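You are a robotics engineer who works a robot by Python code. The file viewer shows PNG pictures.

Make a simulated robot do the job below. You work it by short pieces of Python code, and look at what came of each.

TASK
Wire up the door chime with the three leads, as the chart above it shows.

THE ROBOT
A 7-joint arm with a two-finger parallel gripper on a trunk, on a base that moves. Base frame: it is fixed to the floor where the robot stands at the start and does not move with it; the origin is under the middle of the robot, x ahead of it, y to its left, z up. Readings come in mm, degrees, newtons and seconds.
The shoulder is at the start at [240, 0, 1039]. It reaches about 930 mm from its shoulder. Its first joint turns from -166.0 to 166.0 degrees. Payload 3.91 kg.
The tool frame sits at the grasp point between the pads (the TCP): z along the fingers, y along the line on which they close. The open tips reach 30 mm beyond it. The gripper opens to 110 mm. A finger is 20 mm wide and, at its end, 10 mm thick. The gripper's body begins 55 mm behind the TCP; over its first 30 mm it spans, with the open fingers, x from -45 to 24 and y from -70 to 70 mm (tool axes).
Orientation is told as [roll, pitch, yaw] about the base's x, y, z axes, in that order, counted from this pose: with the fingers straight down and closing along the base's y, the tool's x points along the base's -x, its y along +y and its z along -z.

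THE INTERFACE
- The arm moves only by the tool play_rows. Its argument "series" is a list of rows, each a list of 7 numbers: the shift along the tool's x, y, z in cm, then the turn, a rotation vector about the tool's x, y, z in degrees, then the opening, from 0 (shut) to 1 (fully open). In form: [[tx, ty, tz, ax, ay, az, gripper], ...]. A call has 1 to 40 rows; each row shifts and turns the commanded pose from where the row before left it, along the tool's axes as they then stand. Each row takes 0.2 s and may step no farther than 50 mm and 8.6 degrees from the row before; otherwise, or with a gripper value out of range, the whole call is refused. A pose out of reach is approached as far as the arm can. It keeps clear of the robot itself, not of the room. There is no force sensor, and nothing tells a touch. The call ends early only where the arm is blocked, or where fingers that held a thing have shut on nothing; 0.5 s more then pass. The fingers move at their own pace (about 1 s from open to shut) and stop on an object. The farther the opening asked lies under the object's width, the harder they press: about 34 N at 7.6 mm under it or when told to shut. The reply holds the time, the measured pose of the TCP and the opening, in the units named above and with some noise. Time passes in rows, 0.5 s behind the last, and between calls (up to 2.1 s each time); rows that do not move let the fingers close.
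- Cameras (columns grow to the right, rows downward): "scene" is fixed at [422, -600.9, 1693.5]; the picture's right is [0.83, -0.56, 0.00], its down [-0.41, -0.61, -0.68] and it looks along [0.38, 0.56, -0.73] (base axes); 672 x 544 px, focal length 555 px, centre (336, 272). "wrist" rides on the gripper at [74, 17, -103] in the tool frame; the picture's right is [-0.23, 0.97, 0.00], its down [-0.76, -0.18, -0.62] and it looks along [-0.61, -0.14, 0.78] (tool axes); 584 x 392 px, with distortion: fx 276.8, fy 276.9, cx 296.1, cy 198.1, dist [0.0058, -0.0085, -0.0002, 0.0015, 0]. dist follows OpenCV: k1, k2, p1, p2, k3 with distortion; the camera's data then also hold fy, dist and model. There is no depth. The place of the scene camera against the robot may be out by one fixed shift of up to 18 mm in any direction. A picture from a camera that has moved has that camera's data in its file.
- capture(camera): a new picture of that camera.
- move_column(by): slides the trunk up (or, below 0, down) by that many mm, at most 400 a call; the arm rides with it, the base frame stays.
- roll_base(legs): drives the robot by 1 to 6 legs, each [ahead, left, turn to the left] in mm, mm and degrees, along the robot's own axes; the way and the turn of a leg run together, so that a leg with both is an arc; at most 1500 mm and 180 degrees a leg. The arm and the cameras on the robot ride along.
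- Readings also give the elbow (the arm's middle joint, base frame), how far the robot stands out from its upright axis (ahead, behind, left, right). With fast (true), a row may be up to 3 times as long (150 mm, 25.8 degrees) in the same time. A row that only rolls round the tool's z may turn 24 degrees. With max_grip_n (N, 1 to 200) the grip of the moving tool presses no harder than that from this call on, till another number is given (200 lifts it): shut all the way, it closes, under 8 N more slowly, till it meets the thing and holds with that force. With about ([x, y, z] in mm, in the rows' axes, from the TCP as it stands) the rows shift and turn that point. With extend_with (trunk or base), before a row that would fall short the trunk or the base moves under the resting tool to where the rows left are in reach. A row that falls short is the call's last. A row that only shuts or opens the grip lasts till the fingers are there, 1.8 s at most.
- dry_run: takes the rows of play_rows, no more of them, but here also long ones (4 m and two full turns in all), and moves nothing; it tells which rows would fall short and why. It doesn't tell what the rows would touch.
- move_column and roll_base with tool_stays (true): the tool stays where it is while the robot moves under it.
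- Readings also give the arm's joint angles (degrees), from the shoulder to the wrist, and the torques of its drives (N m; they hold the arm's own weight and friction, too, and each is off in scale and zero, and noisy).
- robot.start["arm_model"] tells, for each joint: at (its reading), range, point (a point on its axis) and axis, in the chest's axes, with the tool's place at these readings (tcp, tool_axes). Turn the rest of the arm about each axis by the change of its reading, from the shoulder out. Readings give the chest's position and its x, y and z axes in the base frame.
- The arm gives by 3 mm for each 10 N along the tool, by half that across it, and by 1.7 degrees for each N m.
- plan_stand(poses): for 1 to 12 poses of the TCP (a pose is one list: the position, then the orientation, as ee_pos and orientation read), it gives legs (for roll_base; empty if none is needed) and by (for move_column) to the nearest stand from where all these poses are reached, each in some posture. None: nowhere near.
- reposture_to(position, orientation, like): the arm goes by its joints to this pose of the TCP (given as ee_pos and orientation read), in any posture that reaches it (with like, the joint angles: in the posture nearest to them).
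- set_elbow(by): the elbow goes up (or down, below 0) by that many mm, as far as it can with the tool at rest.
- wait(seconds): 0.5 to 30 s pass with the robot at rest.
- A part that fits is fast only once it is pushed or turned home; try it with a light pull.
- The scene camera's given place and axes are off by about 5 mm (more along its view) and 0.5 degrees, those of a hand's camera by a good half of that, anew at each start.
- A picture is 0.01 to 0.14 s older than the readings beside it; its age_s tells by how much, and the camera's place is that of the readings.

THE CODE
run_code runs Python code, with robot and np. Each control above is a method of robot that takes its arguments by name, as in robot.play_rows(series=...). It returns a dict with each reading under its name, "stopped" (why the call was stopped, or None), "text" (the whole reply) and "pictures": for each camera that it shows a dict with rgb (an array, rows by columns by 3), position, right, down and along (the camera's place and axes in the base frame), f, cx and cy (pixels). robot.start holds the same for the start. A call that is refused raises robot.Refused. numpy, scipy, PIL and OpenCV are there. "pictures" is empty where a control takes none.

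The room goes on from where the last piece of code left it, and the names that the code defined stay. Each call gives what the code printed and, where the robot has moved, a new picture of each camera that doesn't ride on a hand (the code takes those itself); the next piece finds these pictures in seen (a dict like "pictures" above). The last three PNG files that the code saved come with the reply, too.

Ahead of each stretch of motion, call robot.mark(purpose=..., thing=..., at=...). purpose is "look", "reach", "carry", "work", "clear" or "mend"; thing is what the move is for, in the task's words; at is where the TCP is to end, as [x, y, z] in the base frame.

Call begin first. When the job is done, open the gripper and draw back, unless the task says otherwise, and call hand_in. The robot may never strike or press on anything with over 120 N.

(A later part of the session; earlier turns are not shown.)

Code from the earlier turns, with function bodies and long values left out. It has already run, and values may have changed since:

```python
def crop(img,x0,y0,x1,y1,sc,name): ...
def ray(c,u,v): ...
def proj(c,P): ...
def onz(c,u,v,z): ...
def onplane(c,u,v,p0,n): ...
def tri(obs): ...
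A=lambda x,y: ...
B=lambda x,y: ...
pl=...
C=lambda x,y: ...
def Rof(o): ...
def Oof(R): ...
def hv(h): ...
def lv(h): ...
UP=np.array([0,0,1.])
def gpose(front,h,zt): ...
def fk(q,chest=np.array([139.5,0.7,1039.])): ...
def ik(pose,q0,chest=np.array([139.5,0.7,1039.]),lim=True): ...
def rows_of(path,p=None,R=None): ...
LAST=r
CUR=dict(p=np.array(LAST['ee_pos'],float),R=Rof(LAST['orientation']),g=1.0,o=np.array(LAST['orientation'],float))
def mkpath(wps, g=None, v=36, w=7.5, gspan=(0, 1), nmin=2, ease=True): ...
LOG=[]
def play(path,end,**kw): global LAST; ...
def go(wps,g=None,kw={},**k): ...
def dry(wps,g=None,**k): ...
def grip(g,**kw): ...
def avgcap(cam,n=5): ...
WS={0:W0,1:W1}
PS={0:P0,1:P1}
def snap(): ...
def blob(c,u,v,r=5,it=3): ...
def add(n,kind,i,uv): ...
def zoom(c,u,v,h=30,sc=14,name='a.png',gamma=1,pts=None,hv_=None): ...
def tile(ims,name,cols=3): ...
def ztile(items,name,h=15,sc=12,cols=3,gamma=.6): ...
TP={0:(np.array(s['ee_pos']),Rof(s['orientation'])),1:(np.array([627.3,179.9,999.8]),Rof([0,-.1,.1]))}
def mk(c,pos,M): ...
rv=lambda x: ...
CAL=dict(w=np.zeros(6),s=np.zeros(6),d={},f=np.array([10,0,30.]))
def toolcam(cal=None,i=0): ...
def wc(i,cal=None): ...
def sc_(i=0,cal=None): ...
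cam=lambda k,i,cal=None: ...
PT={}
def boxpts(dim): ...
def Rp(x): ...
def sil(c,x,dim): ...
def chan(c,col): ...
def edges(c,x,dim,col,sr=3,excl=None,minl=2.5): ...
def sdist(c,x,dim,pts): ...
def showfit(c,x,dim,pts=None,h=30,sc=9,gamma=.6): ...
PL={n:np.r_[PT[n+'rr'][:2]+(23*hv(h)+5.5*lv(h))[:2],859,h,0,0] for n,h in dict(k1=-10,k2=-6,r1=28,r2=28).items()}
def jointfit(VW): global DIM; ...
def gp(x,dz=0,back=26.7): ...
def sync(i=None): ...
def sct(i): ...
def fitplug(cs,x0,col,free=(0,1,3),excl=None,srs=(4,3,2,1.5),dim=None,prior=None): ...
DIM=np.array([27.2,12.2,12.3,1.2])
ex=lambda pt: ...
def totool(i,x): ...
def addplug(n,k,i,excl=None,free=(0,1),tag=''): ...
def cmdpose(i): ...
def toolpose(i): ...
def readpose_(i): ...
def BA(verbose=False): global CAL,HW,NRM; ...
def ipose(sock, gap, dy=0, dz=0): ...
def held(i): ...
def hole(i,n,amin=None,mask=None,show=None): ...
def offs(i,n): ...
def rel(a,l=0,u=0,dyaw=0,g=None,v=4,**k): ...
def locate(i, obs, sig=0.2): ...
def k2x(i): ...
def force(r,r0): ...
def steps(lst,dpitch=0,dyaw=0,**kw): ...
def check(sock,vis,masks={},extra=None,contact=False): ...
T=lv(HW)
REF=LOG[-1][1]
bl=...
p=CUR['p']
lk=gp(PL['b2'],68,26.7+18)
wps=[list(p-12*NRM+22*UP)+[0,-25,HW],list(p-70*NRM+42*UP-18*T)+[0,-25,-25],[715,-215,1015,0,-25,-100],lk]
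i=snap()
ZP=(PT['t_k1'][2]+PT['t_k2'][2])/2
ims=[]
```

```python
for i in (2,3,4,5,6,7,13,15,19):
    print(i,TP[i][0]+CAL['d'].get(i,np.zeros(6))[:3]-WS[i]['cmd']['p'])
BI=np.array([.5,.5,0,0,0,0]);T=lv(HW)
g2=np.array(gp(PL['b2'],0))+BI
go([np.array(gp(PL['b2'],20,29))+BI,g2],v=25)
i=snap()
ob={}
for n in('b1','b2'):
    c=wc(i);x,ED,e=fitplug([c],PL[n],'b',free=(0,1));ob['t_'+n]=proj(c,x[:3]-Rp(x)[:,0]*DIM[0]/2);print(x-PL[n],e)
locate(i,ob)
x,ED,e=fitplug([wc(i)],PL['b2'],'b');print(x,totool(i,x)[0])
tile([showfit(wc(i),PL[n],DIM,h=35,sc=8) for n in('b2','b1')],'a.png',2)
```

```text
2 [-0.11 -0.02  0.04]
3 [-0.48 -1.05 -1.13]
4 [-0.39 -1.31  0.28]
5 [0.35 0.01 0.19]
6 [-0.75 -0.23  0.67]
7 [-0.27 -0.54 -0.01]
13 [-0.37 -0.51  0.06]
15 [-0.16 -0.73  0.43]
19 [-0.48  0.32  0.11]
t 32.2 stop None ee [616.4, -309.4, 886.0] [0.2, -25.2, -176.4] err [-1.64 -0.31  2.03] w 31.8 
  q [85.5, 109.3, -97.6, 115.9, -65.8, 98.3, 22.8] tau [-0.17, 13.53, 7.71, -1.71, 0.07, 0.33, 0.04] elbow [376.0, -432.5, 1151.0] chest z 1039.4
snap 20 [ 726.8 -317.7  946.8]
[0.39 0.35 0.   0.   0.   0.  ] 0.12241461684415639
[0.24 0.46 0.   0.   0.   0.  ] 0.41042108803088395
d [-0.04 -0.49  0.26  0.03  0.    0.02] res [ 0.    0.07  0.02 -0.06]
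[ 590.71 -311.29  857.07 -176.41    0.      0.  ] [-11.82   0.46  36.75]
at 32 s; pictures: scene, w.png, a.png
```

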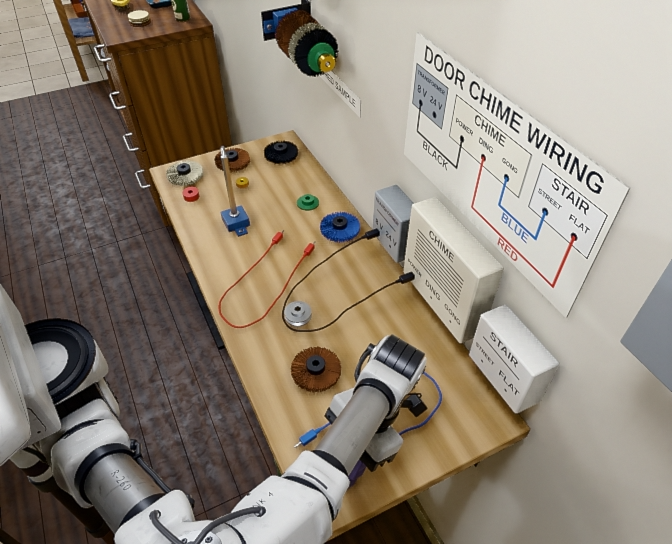

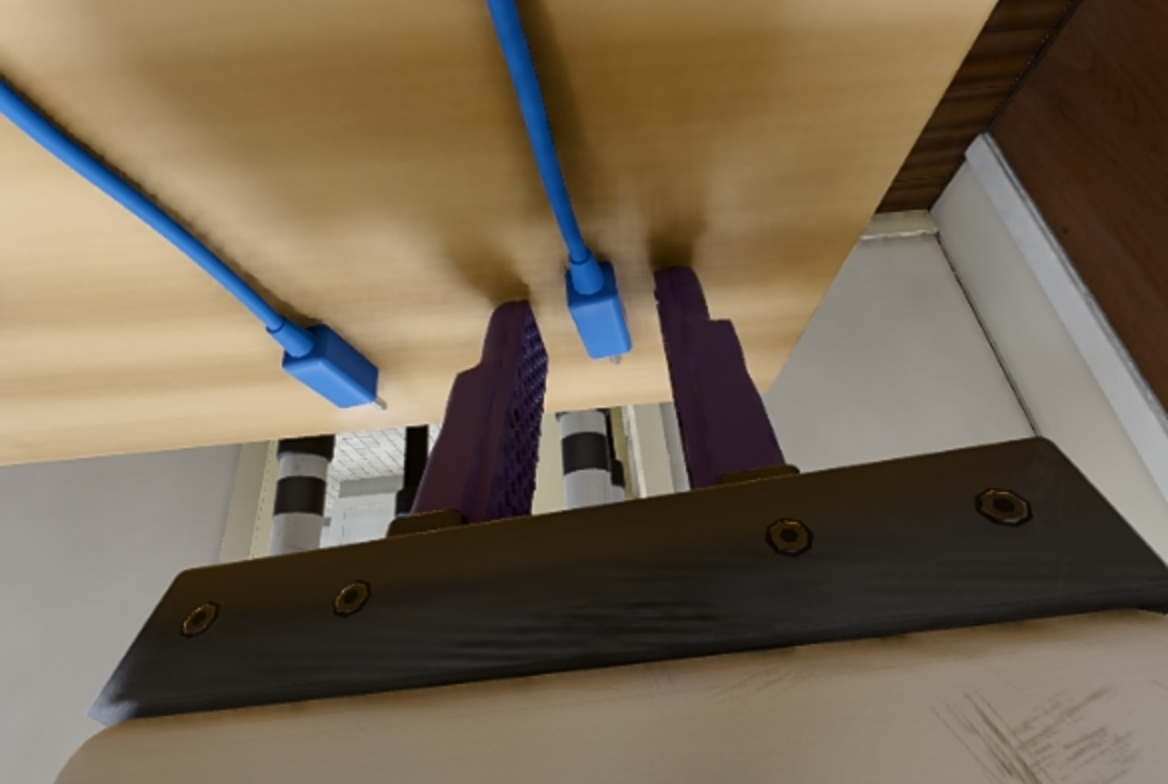

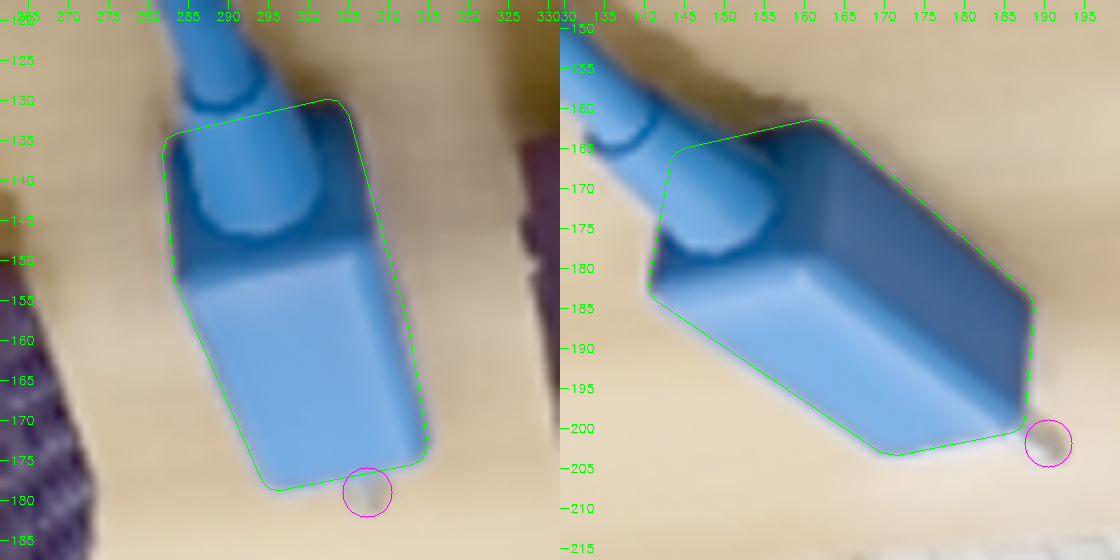

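```python
def closeon(dp):
    p=CUR['p']+dp
    play([(p,CUR['R'],.2),(p,CUR['R'],0.)],np.r_[p,CUR['o']])
closeon(np.array([.6,-.3,-1.2]))
i=snap()
def pseudo(n,i):
    c=wc(i);x,ED,e=fitplug([c],PL[n],n[0],free=(0,1));return proj(c,x[:3]-Rp(x)[:,0]*DIM[0]/2)
PT['c_b1']=PL['b1'][:3]-Rp(PL['b1'])[:,0]*DIM[0]/2
locate(i,{'c_b1':pseudo('b1',i)})
exb=lambda pt:not((pt[1]<139 and pt[0]>297) or (pt[1]>175 and pt[0]<306) or (pt[1]<143 and pt[0]<285))
x0=PL['b2'].copy();x0[3]=Oof(TP[i][1])[2]
x,ED,e=fitplug([wc(i)],x0,'b',free=(0,1),excl=exb,srs=(2.5,2,1.5));H_p,H_R=totool(i,x);print(x,e,H_p)
tile([showfit(wc(i),x,DIM,ED[0],h=35,sc=12)],'a.png',1)
for j,n in((5,'k1'),(14,'k2')):
    x0=PL[n].copy();x0[2]=ZP;x0[:2]=(TP[j][0]+26.7*hv(x0[3]))[:2];x0[3]=Oof(TP[j][1])[2]
    x,ED,e=fitplug([wc(j)],x0,'k',free=(0,1),excl=ex,srs=(2.5,2,1.5));print(n,totool(j,x)[0])
tgt=ipose('gong',14+4)
p=CUR['p']
wps=[[p[0]+12,p[1]-6,p[2]+55,0,-25,-166],[690,-345,1020,0,-25,-100],[790,-285,1010,0,-25,-35],list(np.array(tgt[:3])-18*NRM-6*T+5*UP)+[0,-25,-11],tgt]
dry(wps,w=8)
```

```text
t 32.9 stop None ee [616.1, -309.7, 884.3] [0.2, -25.2, -176.5] err [-2.54 -0.31  1.53] w 11.8 
  q [85.4, 109.2, -97.8, 115.8, -66.0, 98.3, 22.8] tau [-0.66, 13.03, 7.72, -1.58, 0.29, 0.32, 0.0] elbow [375.8, -434.8, 1153.5] chest z 1039.4
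snap 21 [ 727.5 -319.4  944.6]
d [-0.21 -0.02  0.29  0.01  0.    0.01] res [0.   0.02]
[ 590.77 -311.21  857.07 -176.3     0.      0.  ] 0.44303782932035757 [-12.63   0.15  35.37]
k1 [-12.19  -0.01  34.67]
k2 [-12.3   -0.04  35.26]
24 every row is in reach
at 33 s; pictures: scene, w.png, a.png
```

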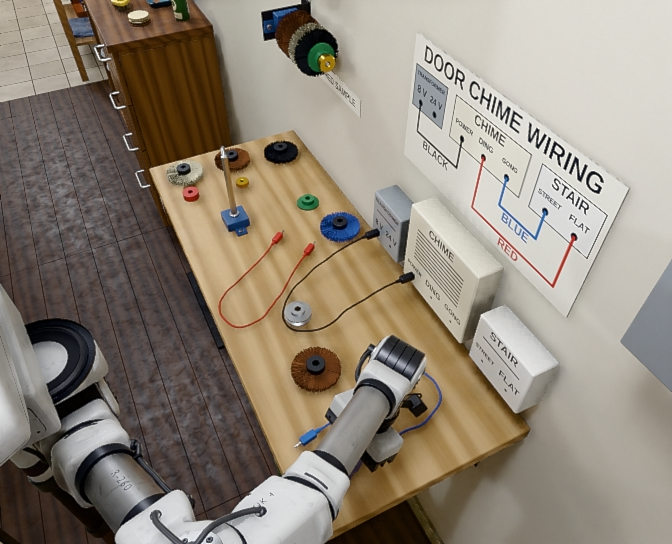

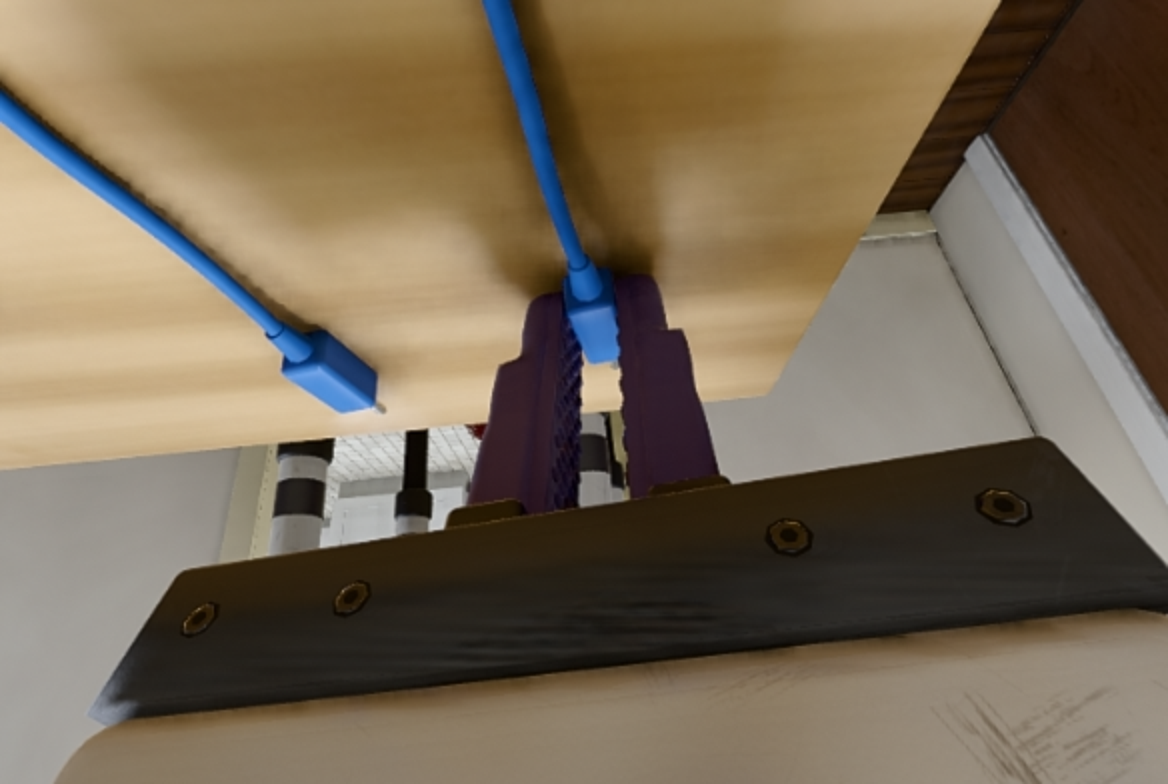

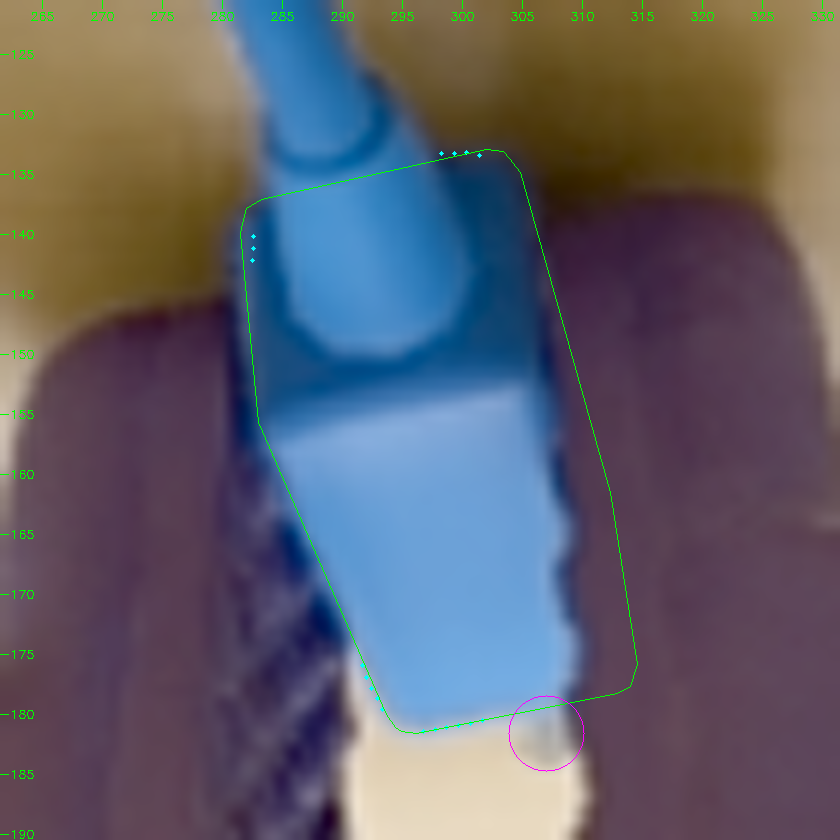

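```python
H_p[1]=-0.05
wps[-1]=list(np.array(ipose('gong',14+4))+[.3,.5,-.3,0,0,0])
robot.mark(purpose='carry',thing='blue lead plug to the GONG socket',at=[float(v) for v in ipose('gong',0)[:3]])
go(wps,w=8,v=32)
i,o,ob=check('gong',('ding','street','flat'))
crop(PS[i]['rgb'],270,280,550,540,4,'b.png')
```

```text
t 38.2 stop None ee [845.5, -222.2, 976.6] [-0.2, -24.8, -7.4] err [-1.96 -0.73  0.07] w 11.8 
  q [70.0, 99.5, -78.0, 108.6, -95.5, 81.6, -131.9] tau [-0.91, 13.69, 9.24, -2.04, -0.45, -0.35, 0.06] elbow [468.7, -418.7, 1105.5] chest z 1039.3
snap 22 [ 738.6 -189.4 1040.8]
ding 22 [403.23 168.8 ] r 2.29 n 36 off -0.61 0.04
street 22 [180.96 210.22] r 2.27 n 36 off -0.32 0.01
flat 22 [105.7  224.26] r 2.31 n 36 off 0.0 0.02
d [-0.28  0.58  0.17 -0.02  0.   -0.02] res [ 0.01 -0.01  0.1  -0.01 -0.09  0.01]
socket minus tip (ahead,left,up) [ 5.34 -0.55 -0.56] plug angles [-7.59  0.25 -0.28] HW -7.598478057225267
at 38 s; pictures: scene, w.png, a.png, b.png
```

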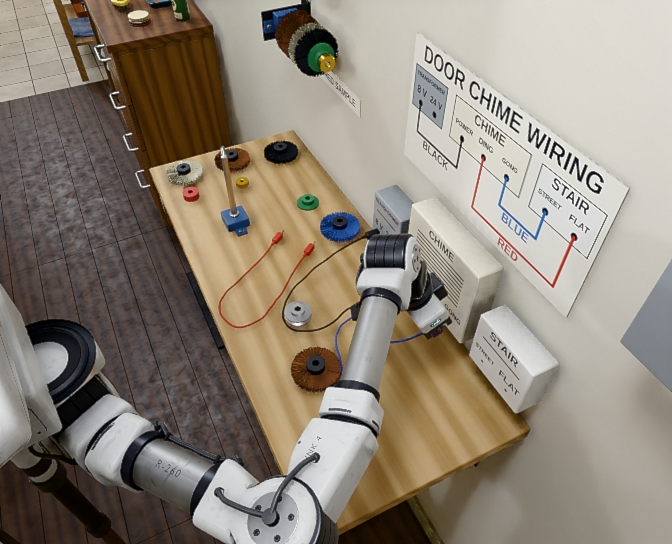

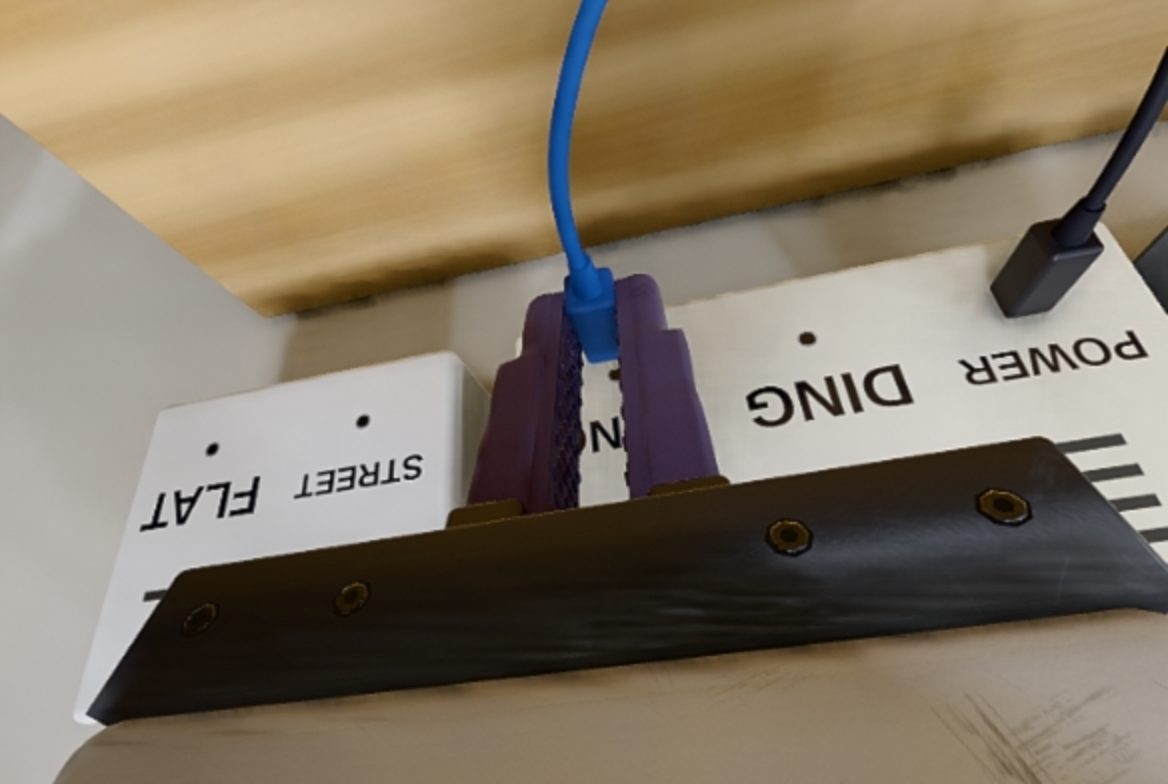

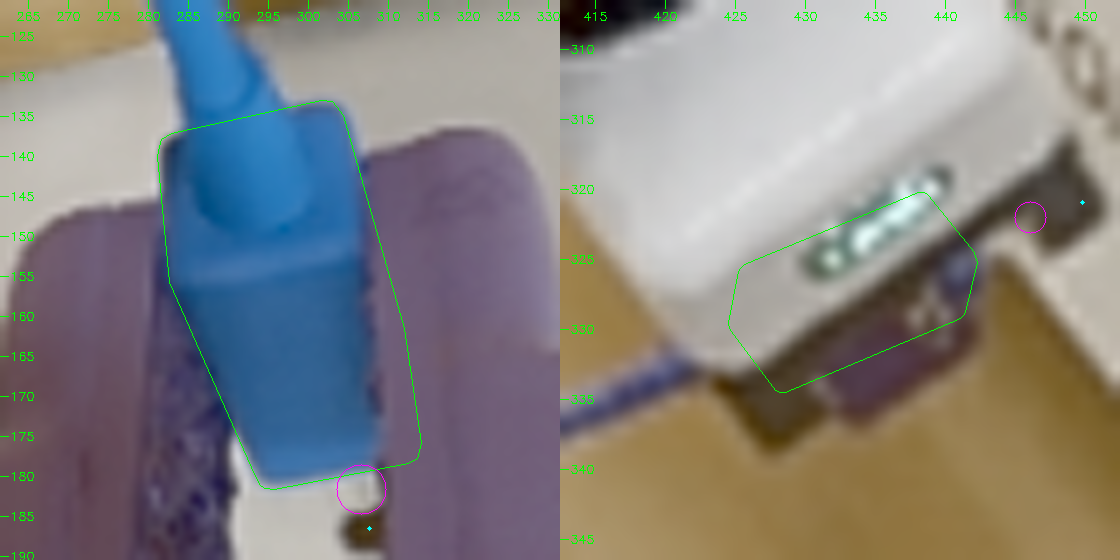

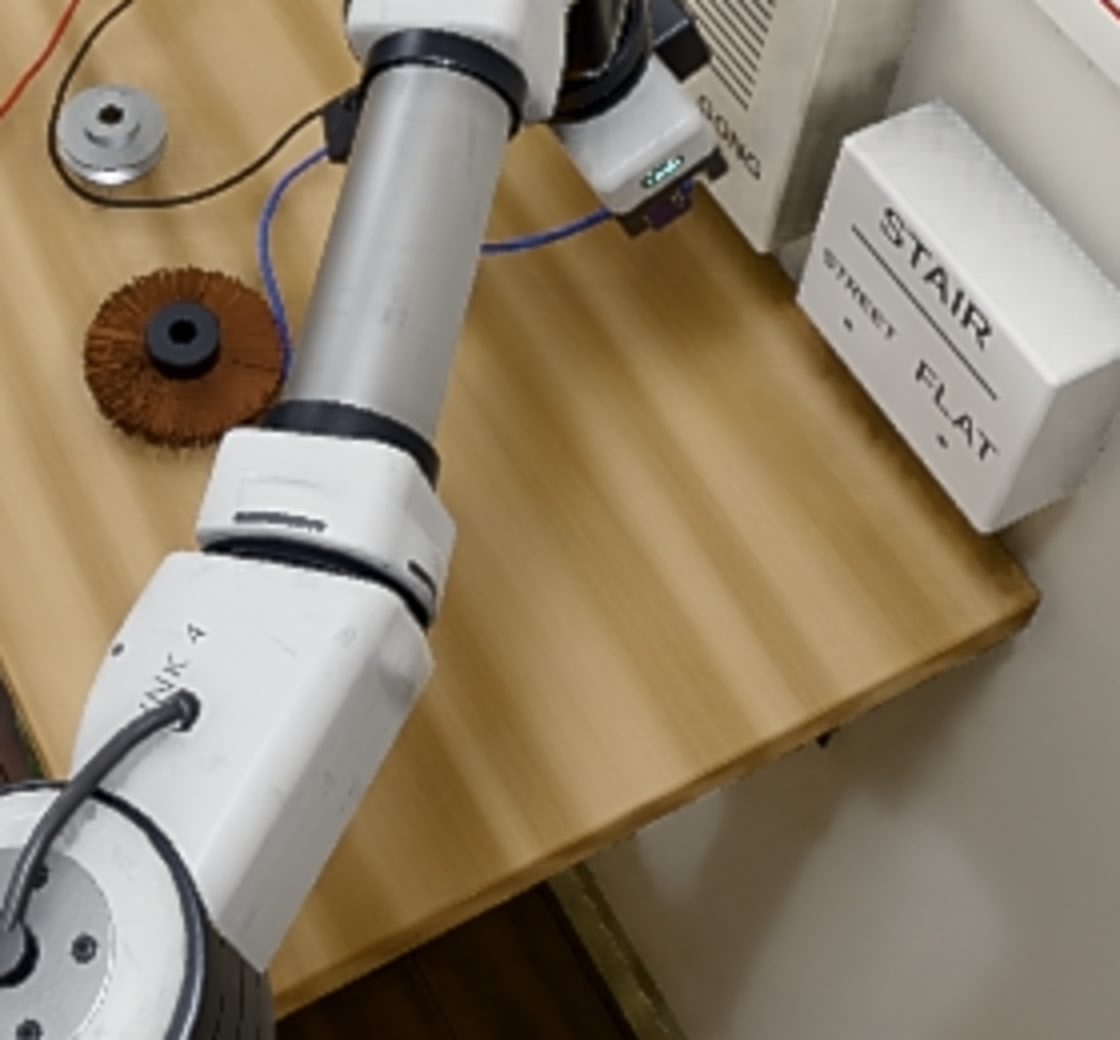

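```python
for n in ob: add(n,'w',22,ob[n])
hole(22,'gong',mask=lambda q:q[0]<307.5 and q[1]>185)
REF=LOG[-1][1];G0=(CUR['p']@NRM,o[0])
robot.mark(purpose='work',thing='push blue lead plug into the GONG socket',at=[float(v) for v in ipose('gong',0)[:3]])
steps([(2.5,-.55,-.4),(1.8,0,0),(1.3,0,0),(1.7,0,0),(2.2,0,0)])
force(LAST,REF)
i,o,ob=check('gong',('ding','street','flat'),contact=True)
def lag(o): 
    l=(CUR['p']@NRM-G0[0])-(G0[1]-o[0]);print('lag',round(l,2));return l
lag(o)
```

```text
gong 22 [307.31 186.76] r 2.17 n 13 off -0.3 0.08
t 39.5 stop None ee [854.8, -224.2, 977.7] [-0.2, -24.7, -7.5] err [-2.01 -0.93  1.57] w 11.8 
  q [68.8, 99.5, -78.4, 106.7, -95.7, 81.3, -132.7] tau [0.25, 13.06, 8.83, -2.77, -0.87, -0.54, 0.0] elbow [473.5, -410.0, 1104.7] chest z 1039.4
force by hand (ahead,left,up) [ 2.59 -0.94 -1.15]
snap 23 [ 748.1 -190.5 1039.6]
ding 23 [405.57 161.47] r 2.28 n 36 off -1.29 0.66
street 23 [174.87 205.62] r 2.3 n 36 off -0.32 0.92
flat 23 [ 97.12 220.59] r 2.29 n 36 off 0.14 1.1
d [-0.76  1.11 -0.23  0.08  0.   -0.04] res [ 0.05  0.02 -0.01  0.02 -0.02 -0.08]
socket minus tip (ahead,left,up) [-2.56 -0.2  -0.57] plug angles [-7.66  0.41 -0.23] HW -7.598478057225267
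lag 1.6
at 40 s; pictures: scene, w.png, a.png
```

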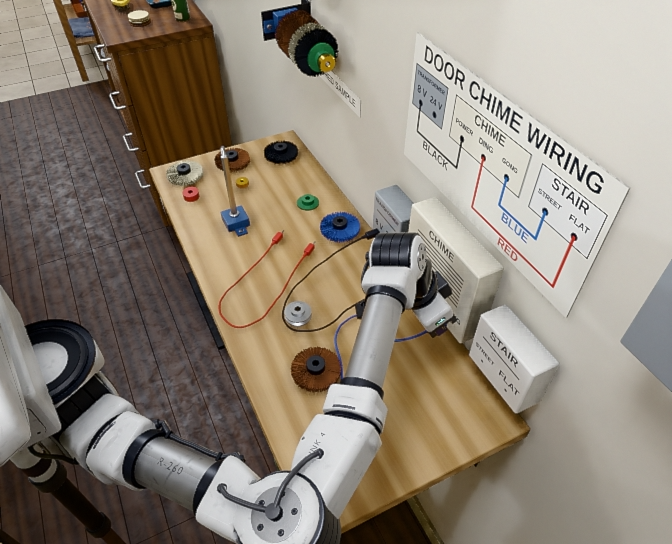

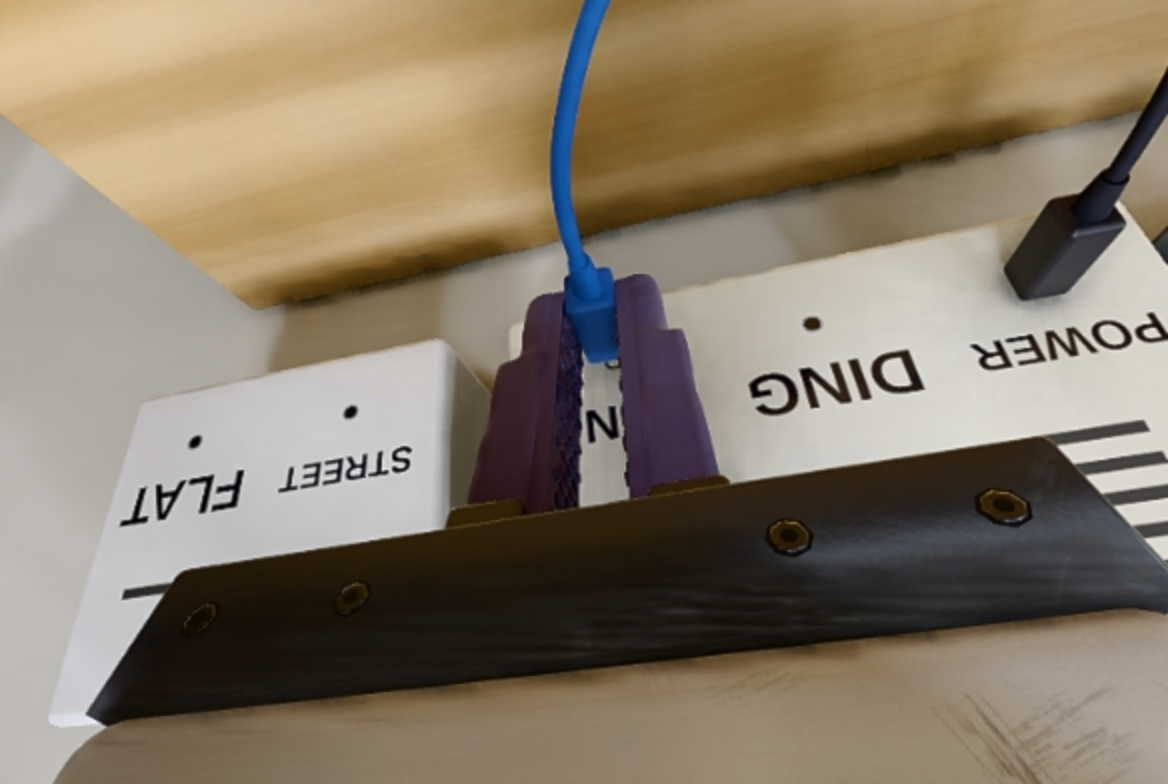

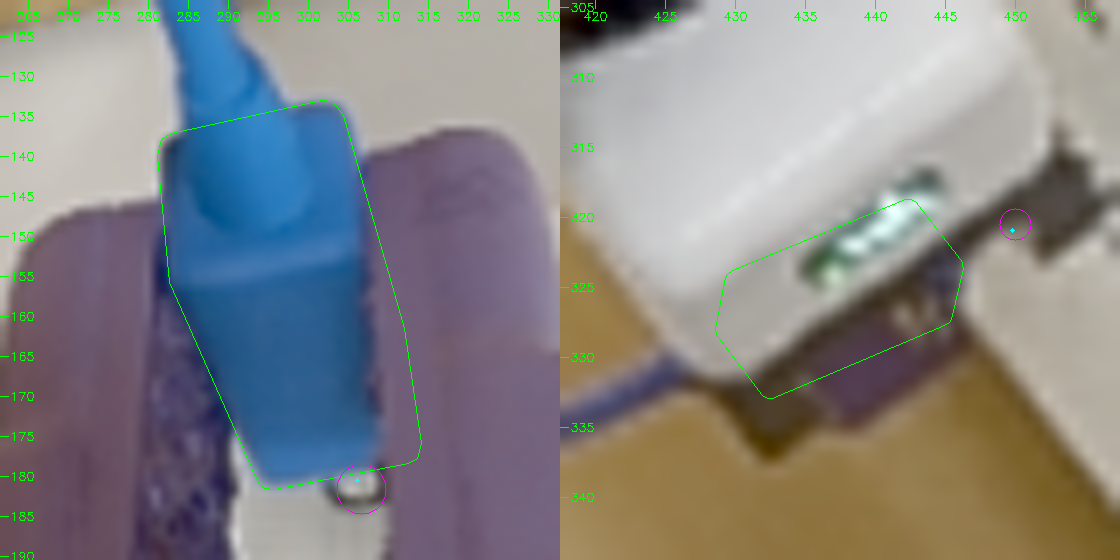

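```python
steps([(2,0,0),(3,0,0),(3.3,0,0),(3.3,0,0),(3,0,0),(2,0,0)],dpitch=-.8)
force(LAST,REF)
i,o,ob=check('gong',('ding','street','flat'),contact=True);L=lag(o)
```

```text
t 40.9 stop None ee [863.8, -226.4, 978.5] [-0.2, -24.5, -7.5] err [-9.09 -0.98  2.74] w 11.8 
  q [67.4, 99.5, -79.0, 104.2, -95.6, 81.2, -133.8] tau [-2.54, 15.4, 10.86, -7.12, -3.54, -3.23, -0.05] elbow [482.9, -407.9, 1104.6] chest z 1038.3
force by hand (ahead,left,up) [20.04 -0.16  0.09]
snap 24 [ 757.9 -192.2 1040.4]
ding 24 [408.72 150.8 ] r 2.34 n 36 off -1.3 0.29
street 24 [164.74 198.56] r 2.34 n 36 off -2.1 0.46
flat 24 [ 83.56 214.53] r 2.3 n 36 off -2.25 0.57
d [ 0.84  1.4  -0.79  0.06 -0.01 -0.01] res [-0.01  0.02  0.11 -0.01 -0.04 -0.04]
socket minus tip (ahead,left,up) [-13.46  -0.04  -0.44] plug angles [-7.62  0.62 -0.25] HW -7.598478057225267
lag 6.93
at 41 s; pictures: scene, w.png, a.png
```

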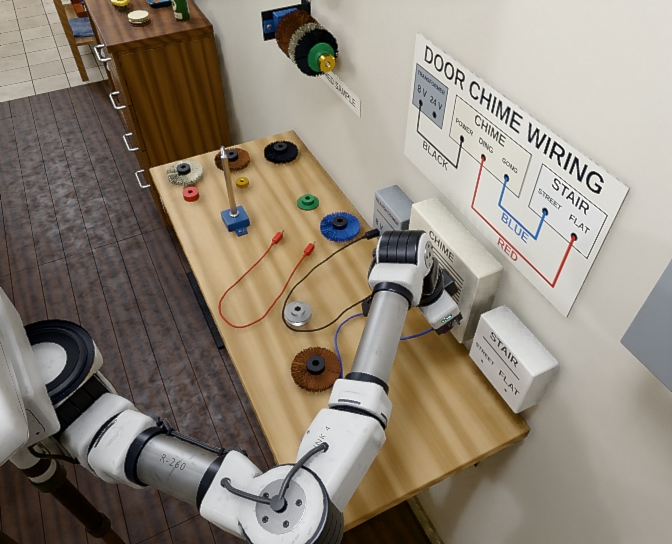

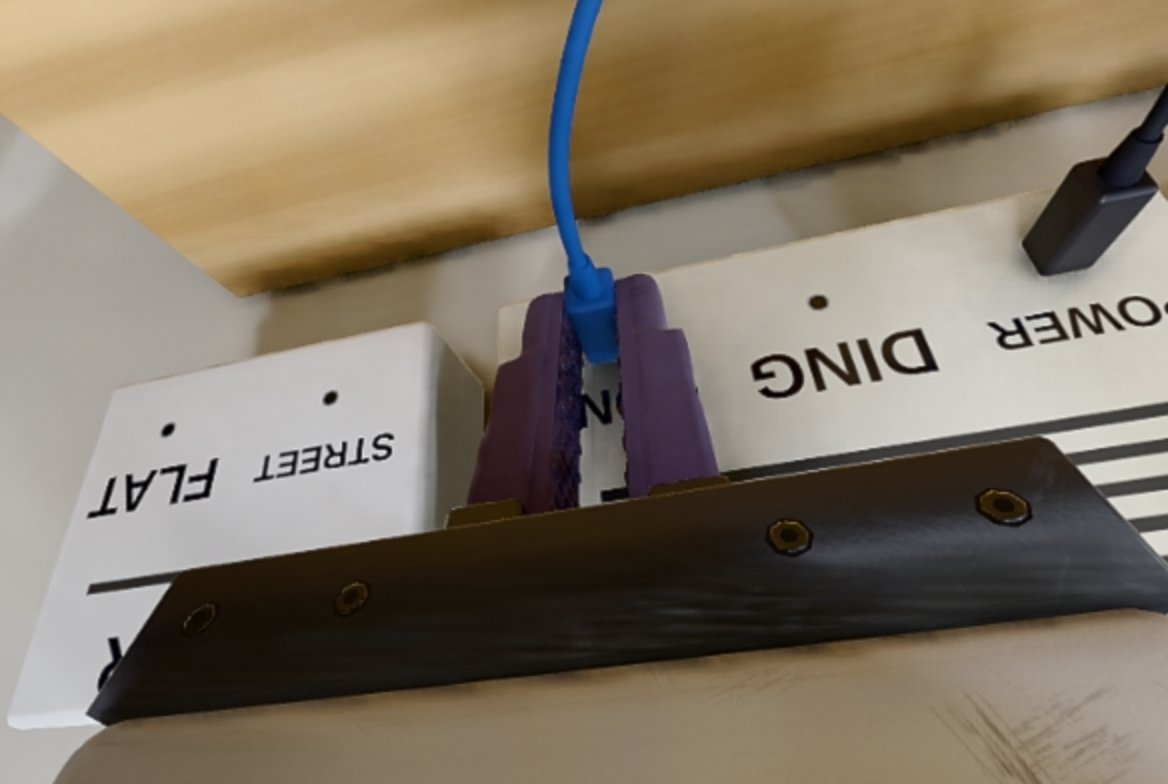

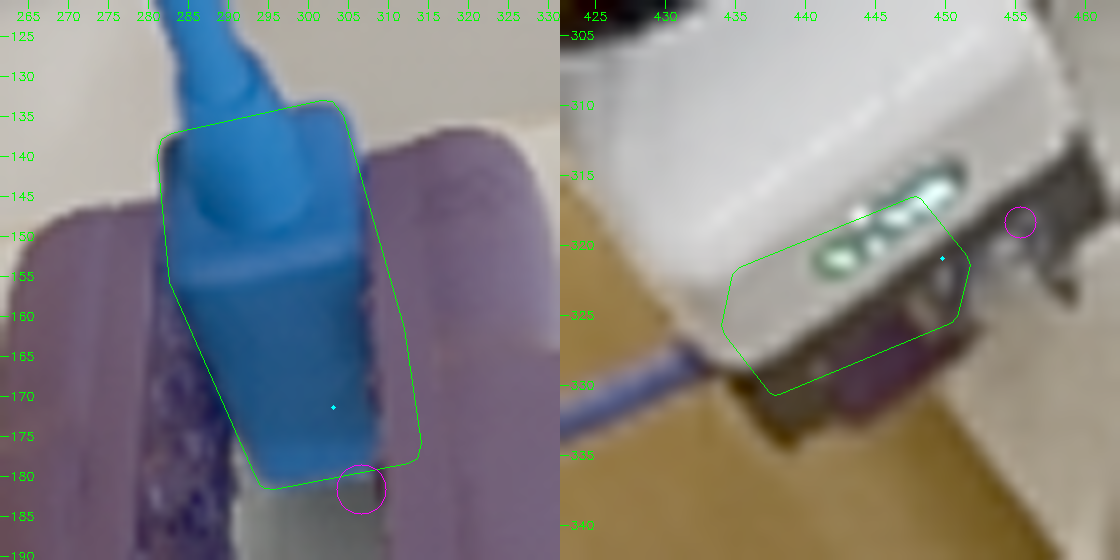

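```python
def pulltest(sock,vis,L,dp,what,masks={}):
    robot.mark(purpose='work',thing='light pull on the '+what,at=[float(v) for v in ipose(sock,0)[:3]])
    steps([(-L*.55,0,0),(-L*.45,0,0),(-1.1,0,0)],dpitch=dp)
    F=force(LAST,REF)
    i,o,ob=check(sock,vis,masks,contact=True);lag(o);return F,o
F,o=pulltest('gong',('ding','street','flat'),L,.6,'blue plug in GONG')
```

```text
t 41.7 stop None ee [863.5, -226.3, 978.1] [-0.1, -25.0, -7.6] err [-1.71 -1.91  2.06] w 11.8 
  q [67.9, 99.5, -78.9, 105.0, -96.1, 80.8, -133.2] tau [-0.36, 13.31, 8.87, -1.5, -0.14, -0.37, 0.0] elbow [482.8, -409.5, 1104.1] chest z 1038.3
force by hand (ahead,left,up) [-0.76  0.56 -0.69]
snap 25 [ 757.6 -192.7 1037.5]
ding 25 [408.77 150.75] r 2.32 n 36 off -1.68 -0.3
street 25 [164.87 198.8 ] r 2.33 n 36 off -2.09 -0.04
flat 25 [ 83.81 214.82] r 2.29 n 36 off -2.06 0.08
d [ 0.57  1.72 -0.04  0.06 -0.01 -0.03] res [ 0.01  0.04  0.1  -0.02 -0.06 -0.03]
socket minus tip (ahead,left,up) [-13.45  -0.01  -0.51] plug angles [-7.69  0.04 -0.23] HW -7.598478057225267
lag -0.81
at 42 s; pictures: scene, w.png, a.png
```

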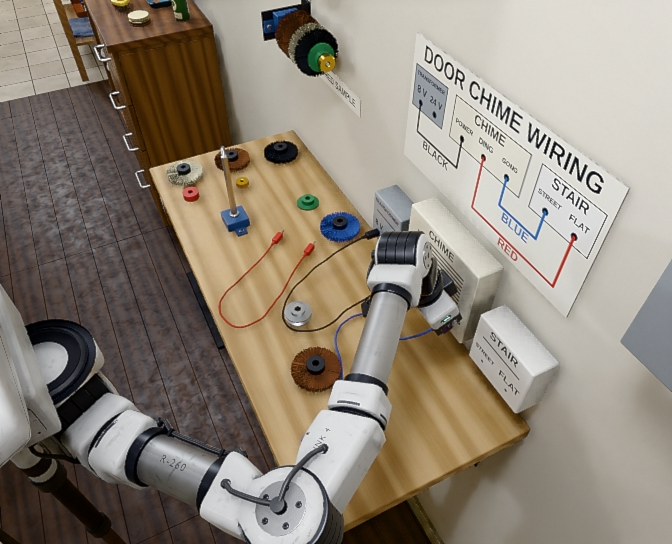

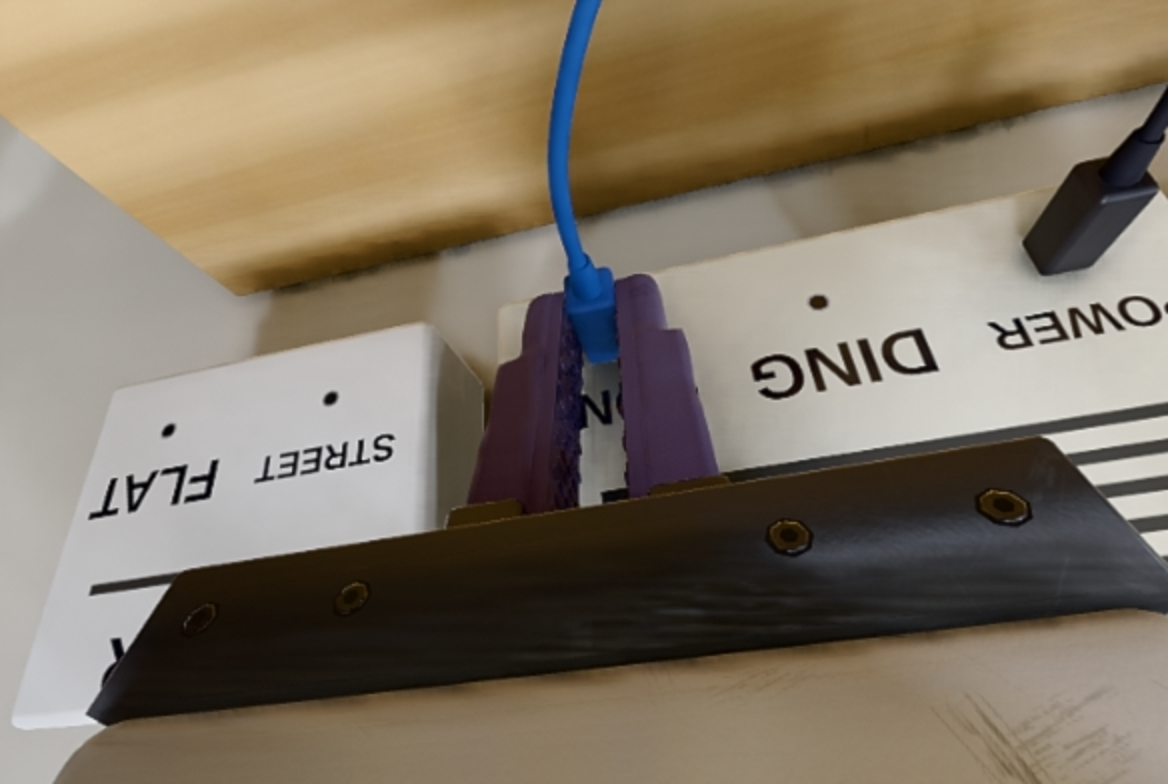

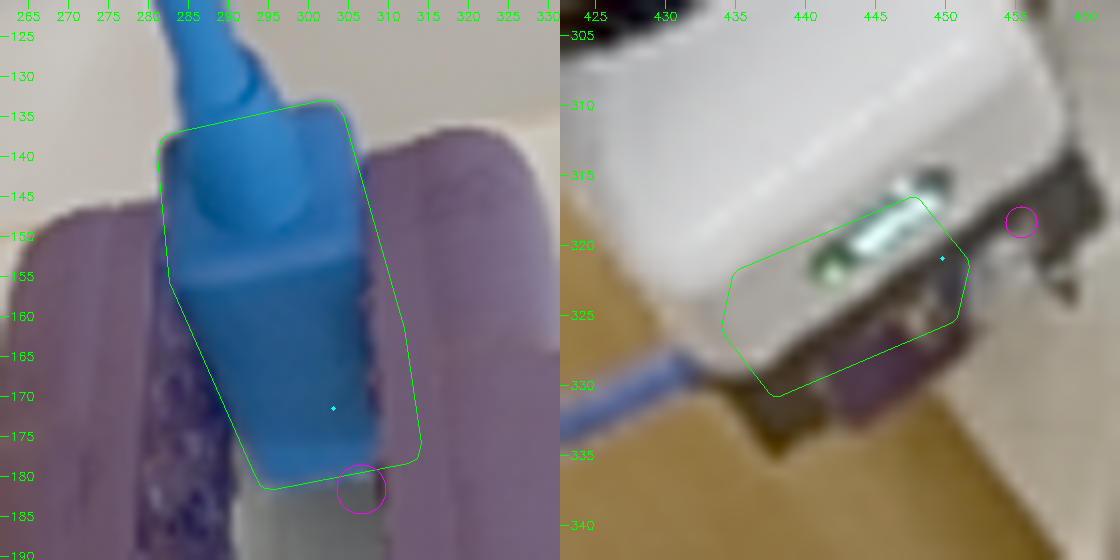

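```python
robot.mark(purpose='clear',thing='blue plug in GONG',at=[float(v) for v in CUR['p']-12*NRM+22*UP])
steps([(.8,0,0),(0,0,0,.29)])
p=CUR['p'];x=PL['b1'].copy();x[3]=-168;lk=gp(x,80,26.7+22)
wps=[list(p-12*NRM+22*UP)+[0,-25,HW],list(p-70*NRM+45*UP-5*T)+[0,-25,-25],[700,-225,1020,0,-25,-100],lk]
robot.mark(purpose='reach',thing='second plug of the blue lead',at=[float(v) for v in gp(PL['b1'])[:3]])
go(wps,w=8.3)
i=snap()
crop(PS[i]['rgb'],250,240,530,500,4,'b.png')
```

```text
t 42.6 stop None ee [865.5, -224.4, 976.3] [-0.1, -25.1, -7.6] err [-0.5   0.1   0.26] w 31.6 
  q [67.7, 99.4, -79.0, 104.9, -96.3, 80.6, -133.2] tau [-0.35, 14.22, 9.44, -2.28, -0.45, -0.37, -0.04] elbow [478.5, -408.3, 1105.8] chest z 1038.2
t 47.5 stop None ee [629.4, -223.3, 963.9] [0.3, -25.1, -168.0] err [-3.79 -1.2  -0.07] w 31.6 
  q [77.8, 116.1, -87.7, 118.3, -54.6, 102.4, 27.0] tau [-0.59, 11.87, 7.91, -3.45, 0.27, 0.42, -0.02] elbow [419.2, -403.0, 1200.0] chest z 1040.2
snap 26 [ 740.9 -215.2 1025.6]
at 48 s; pictures: scene, w.png, b.png
```

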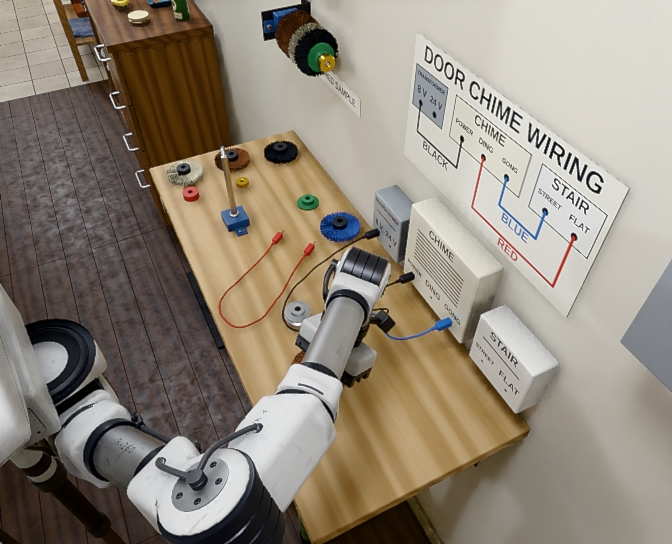

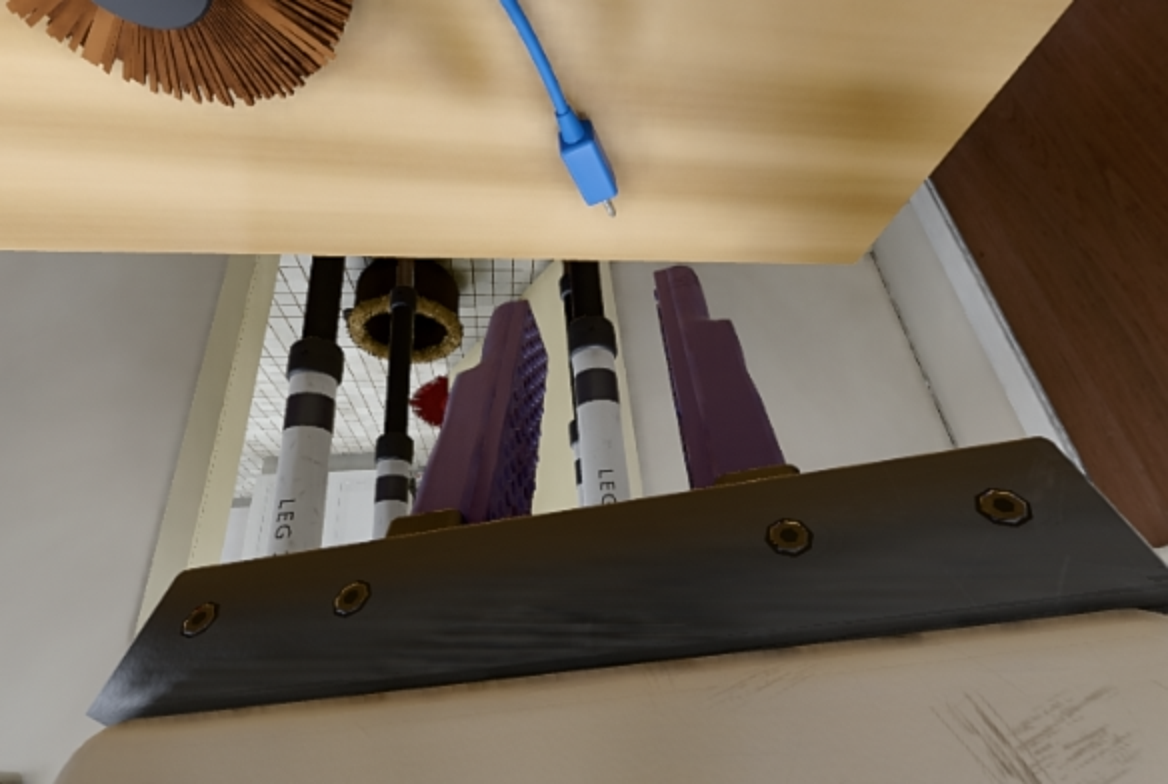

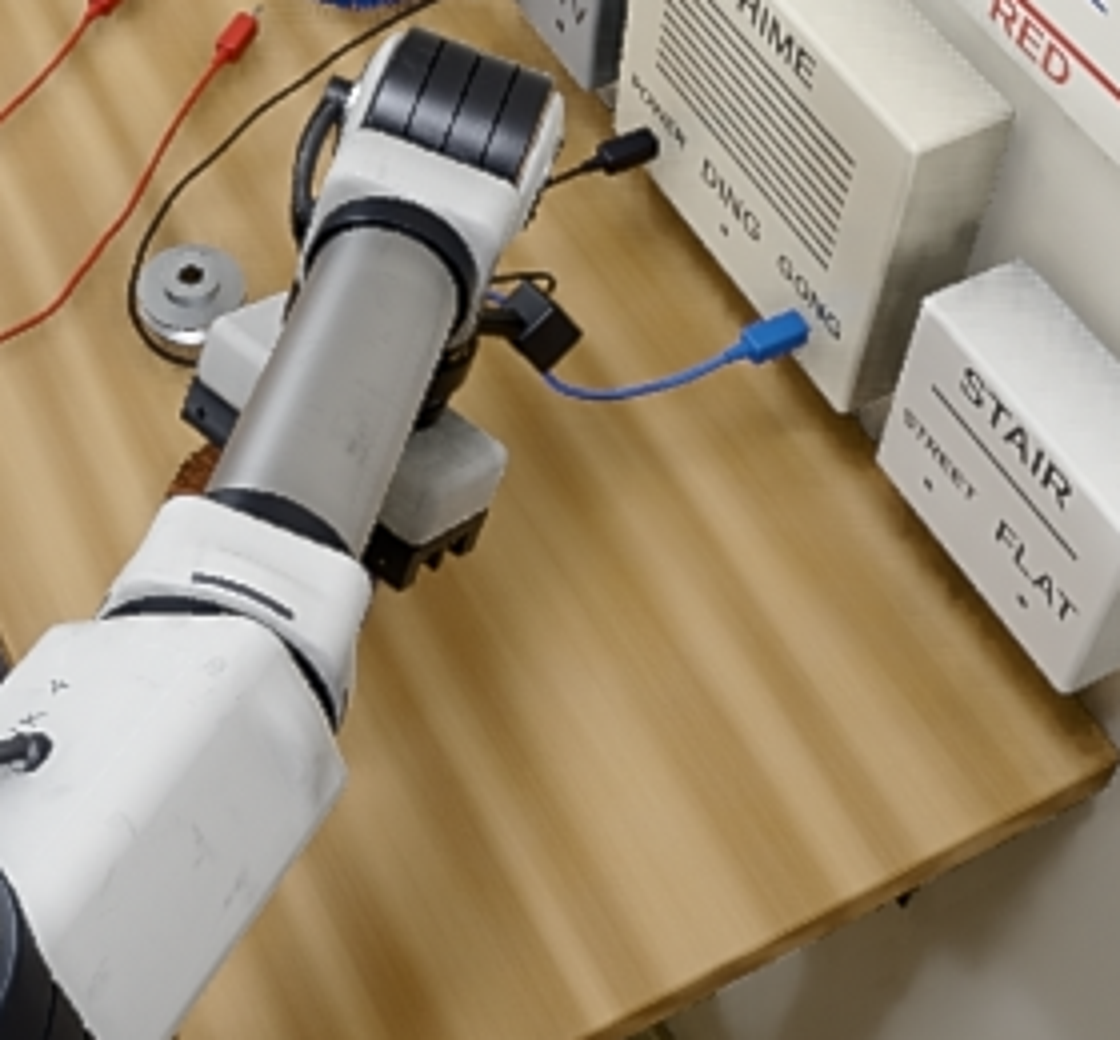

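```python
def initplug(c,rear,front):
    a=onz(c,*rear,ZP+6);b=onz(c,*front,ZP+6);return np.r_[b[:2],ZP,np.degrees(np.arctan2(*(b-a)[[1,0]])),0,0]
x0=initplug(wc(26),(288,72),(302.5,100));print(x0)
x,ED,e=fitplug([wc(26)],x0,'b');print(x,e);PL['b1']=x
x2,_,e=fitplug([wc(26)],x,'b',free=(0,1,3,4,5));print(x2,e)
tile([showfit(wc(26),x,DIM,ED[0],h=35,sc=12)],'a.png',1)
print(toolpose(26)[0]-CUR['p'],readpose_(26)[0]-CUR['p'])
```

```text
[ 588.99 -235.87  857.07 -157.72    0.      0.  ]
[ 588.45 -234.99  857.07 -158.26    0.      0.  ] 0.19644320765397424
[ 588.42 -234.97  857.07 -158.35    0.44    2.85] 0.17438172617008865
[-2.06  0.04  0.16] [-3.74  0.08  0.28]
at 48 s; pictures: a.png
```

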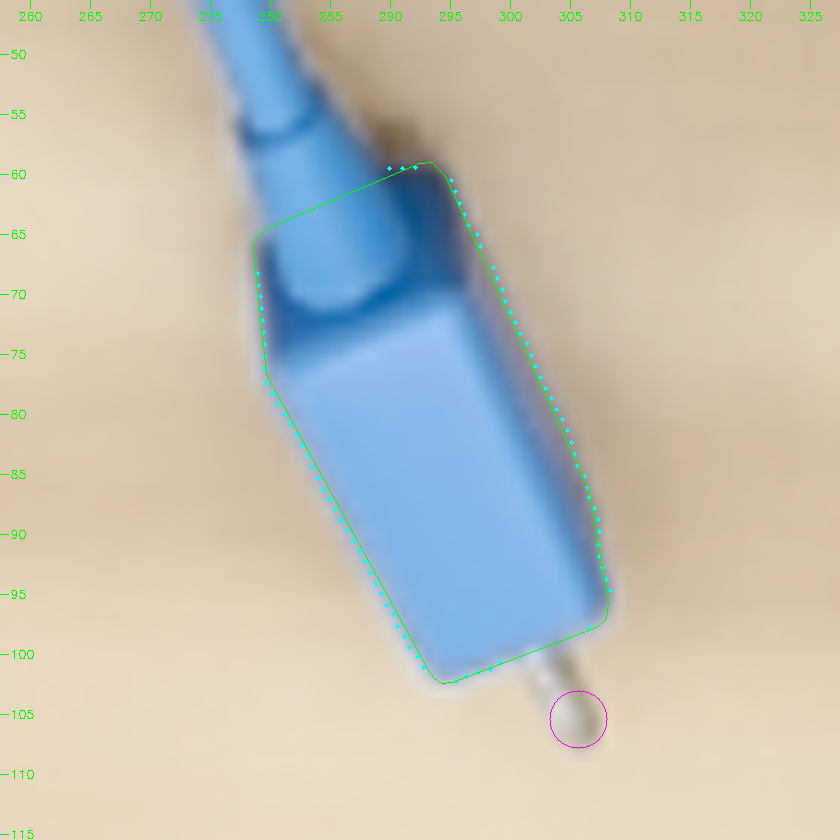

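```python
BI=np.array([1.8,0,-.3,0,0,0])
go([np.array(gp(PL['b1'],22,29))+BI,np.array(gp(PL['b1'],0))+BI],v=25)
i=snap();TP[i]=toolpose(i)
x,ED,e=fitplug([wc(i)],PL['b1'],'b');hp=totool(i,x)[0];print(x,hp)
print(fitplug([wc(26),wc(i)],x,'b',free=(0,1,2,3))[0])
tile([showfit(wc(i),x,DIM,ED[0],h=35,sc=10)],'a.png',1)
HN=np.array([-12.5,0,35.2]);dp=CUR['R']@(hp-HN);print(dp)
```

```text
t 49.2 stop None ee [613.4, -226.1, 884.2] [-0.2, -25.0, -157.9] err [-1.65 -1.    0.53] w 31.6 
  q [77.1, 110.2, -95.5, 125.3, -66.3, 97.2, 22.4] tau [-0.31, 11.87, 7.6, -1.81, 0.12, 0.33, 0.02] elbow [427.8, -418.5, 1162.7] chest z 1040.2
snap 27 [ 722.3 -200.1  946. ]
[ 589.16 -234.86  857.07 -158.58    0.      0.  ] [-12.84  -0.26  35.9 ]
[ 588.09 -235.1   856.4  -158.36    0.      0.  ]
[-0.66  0.02 -0.49]
at 49 s; pictures: scene, w.png, a.png
```

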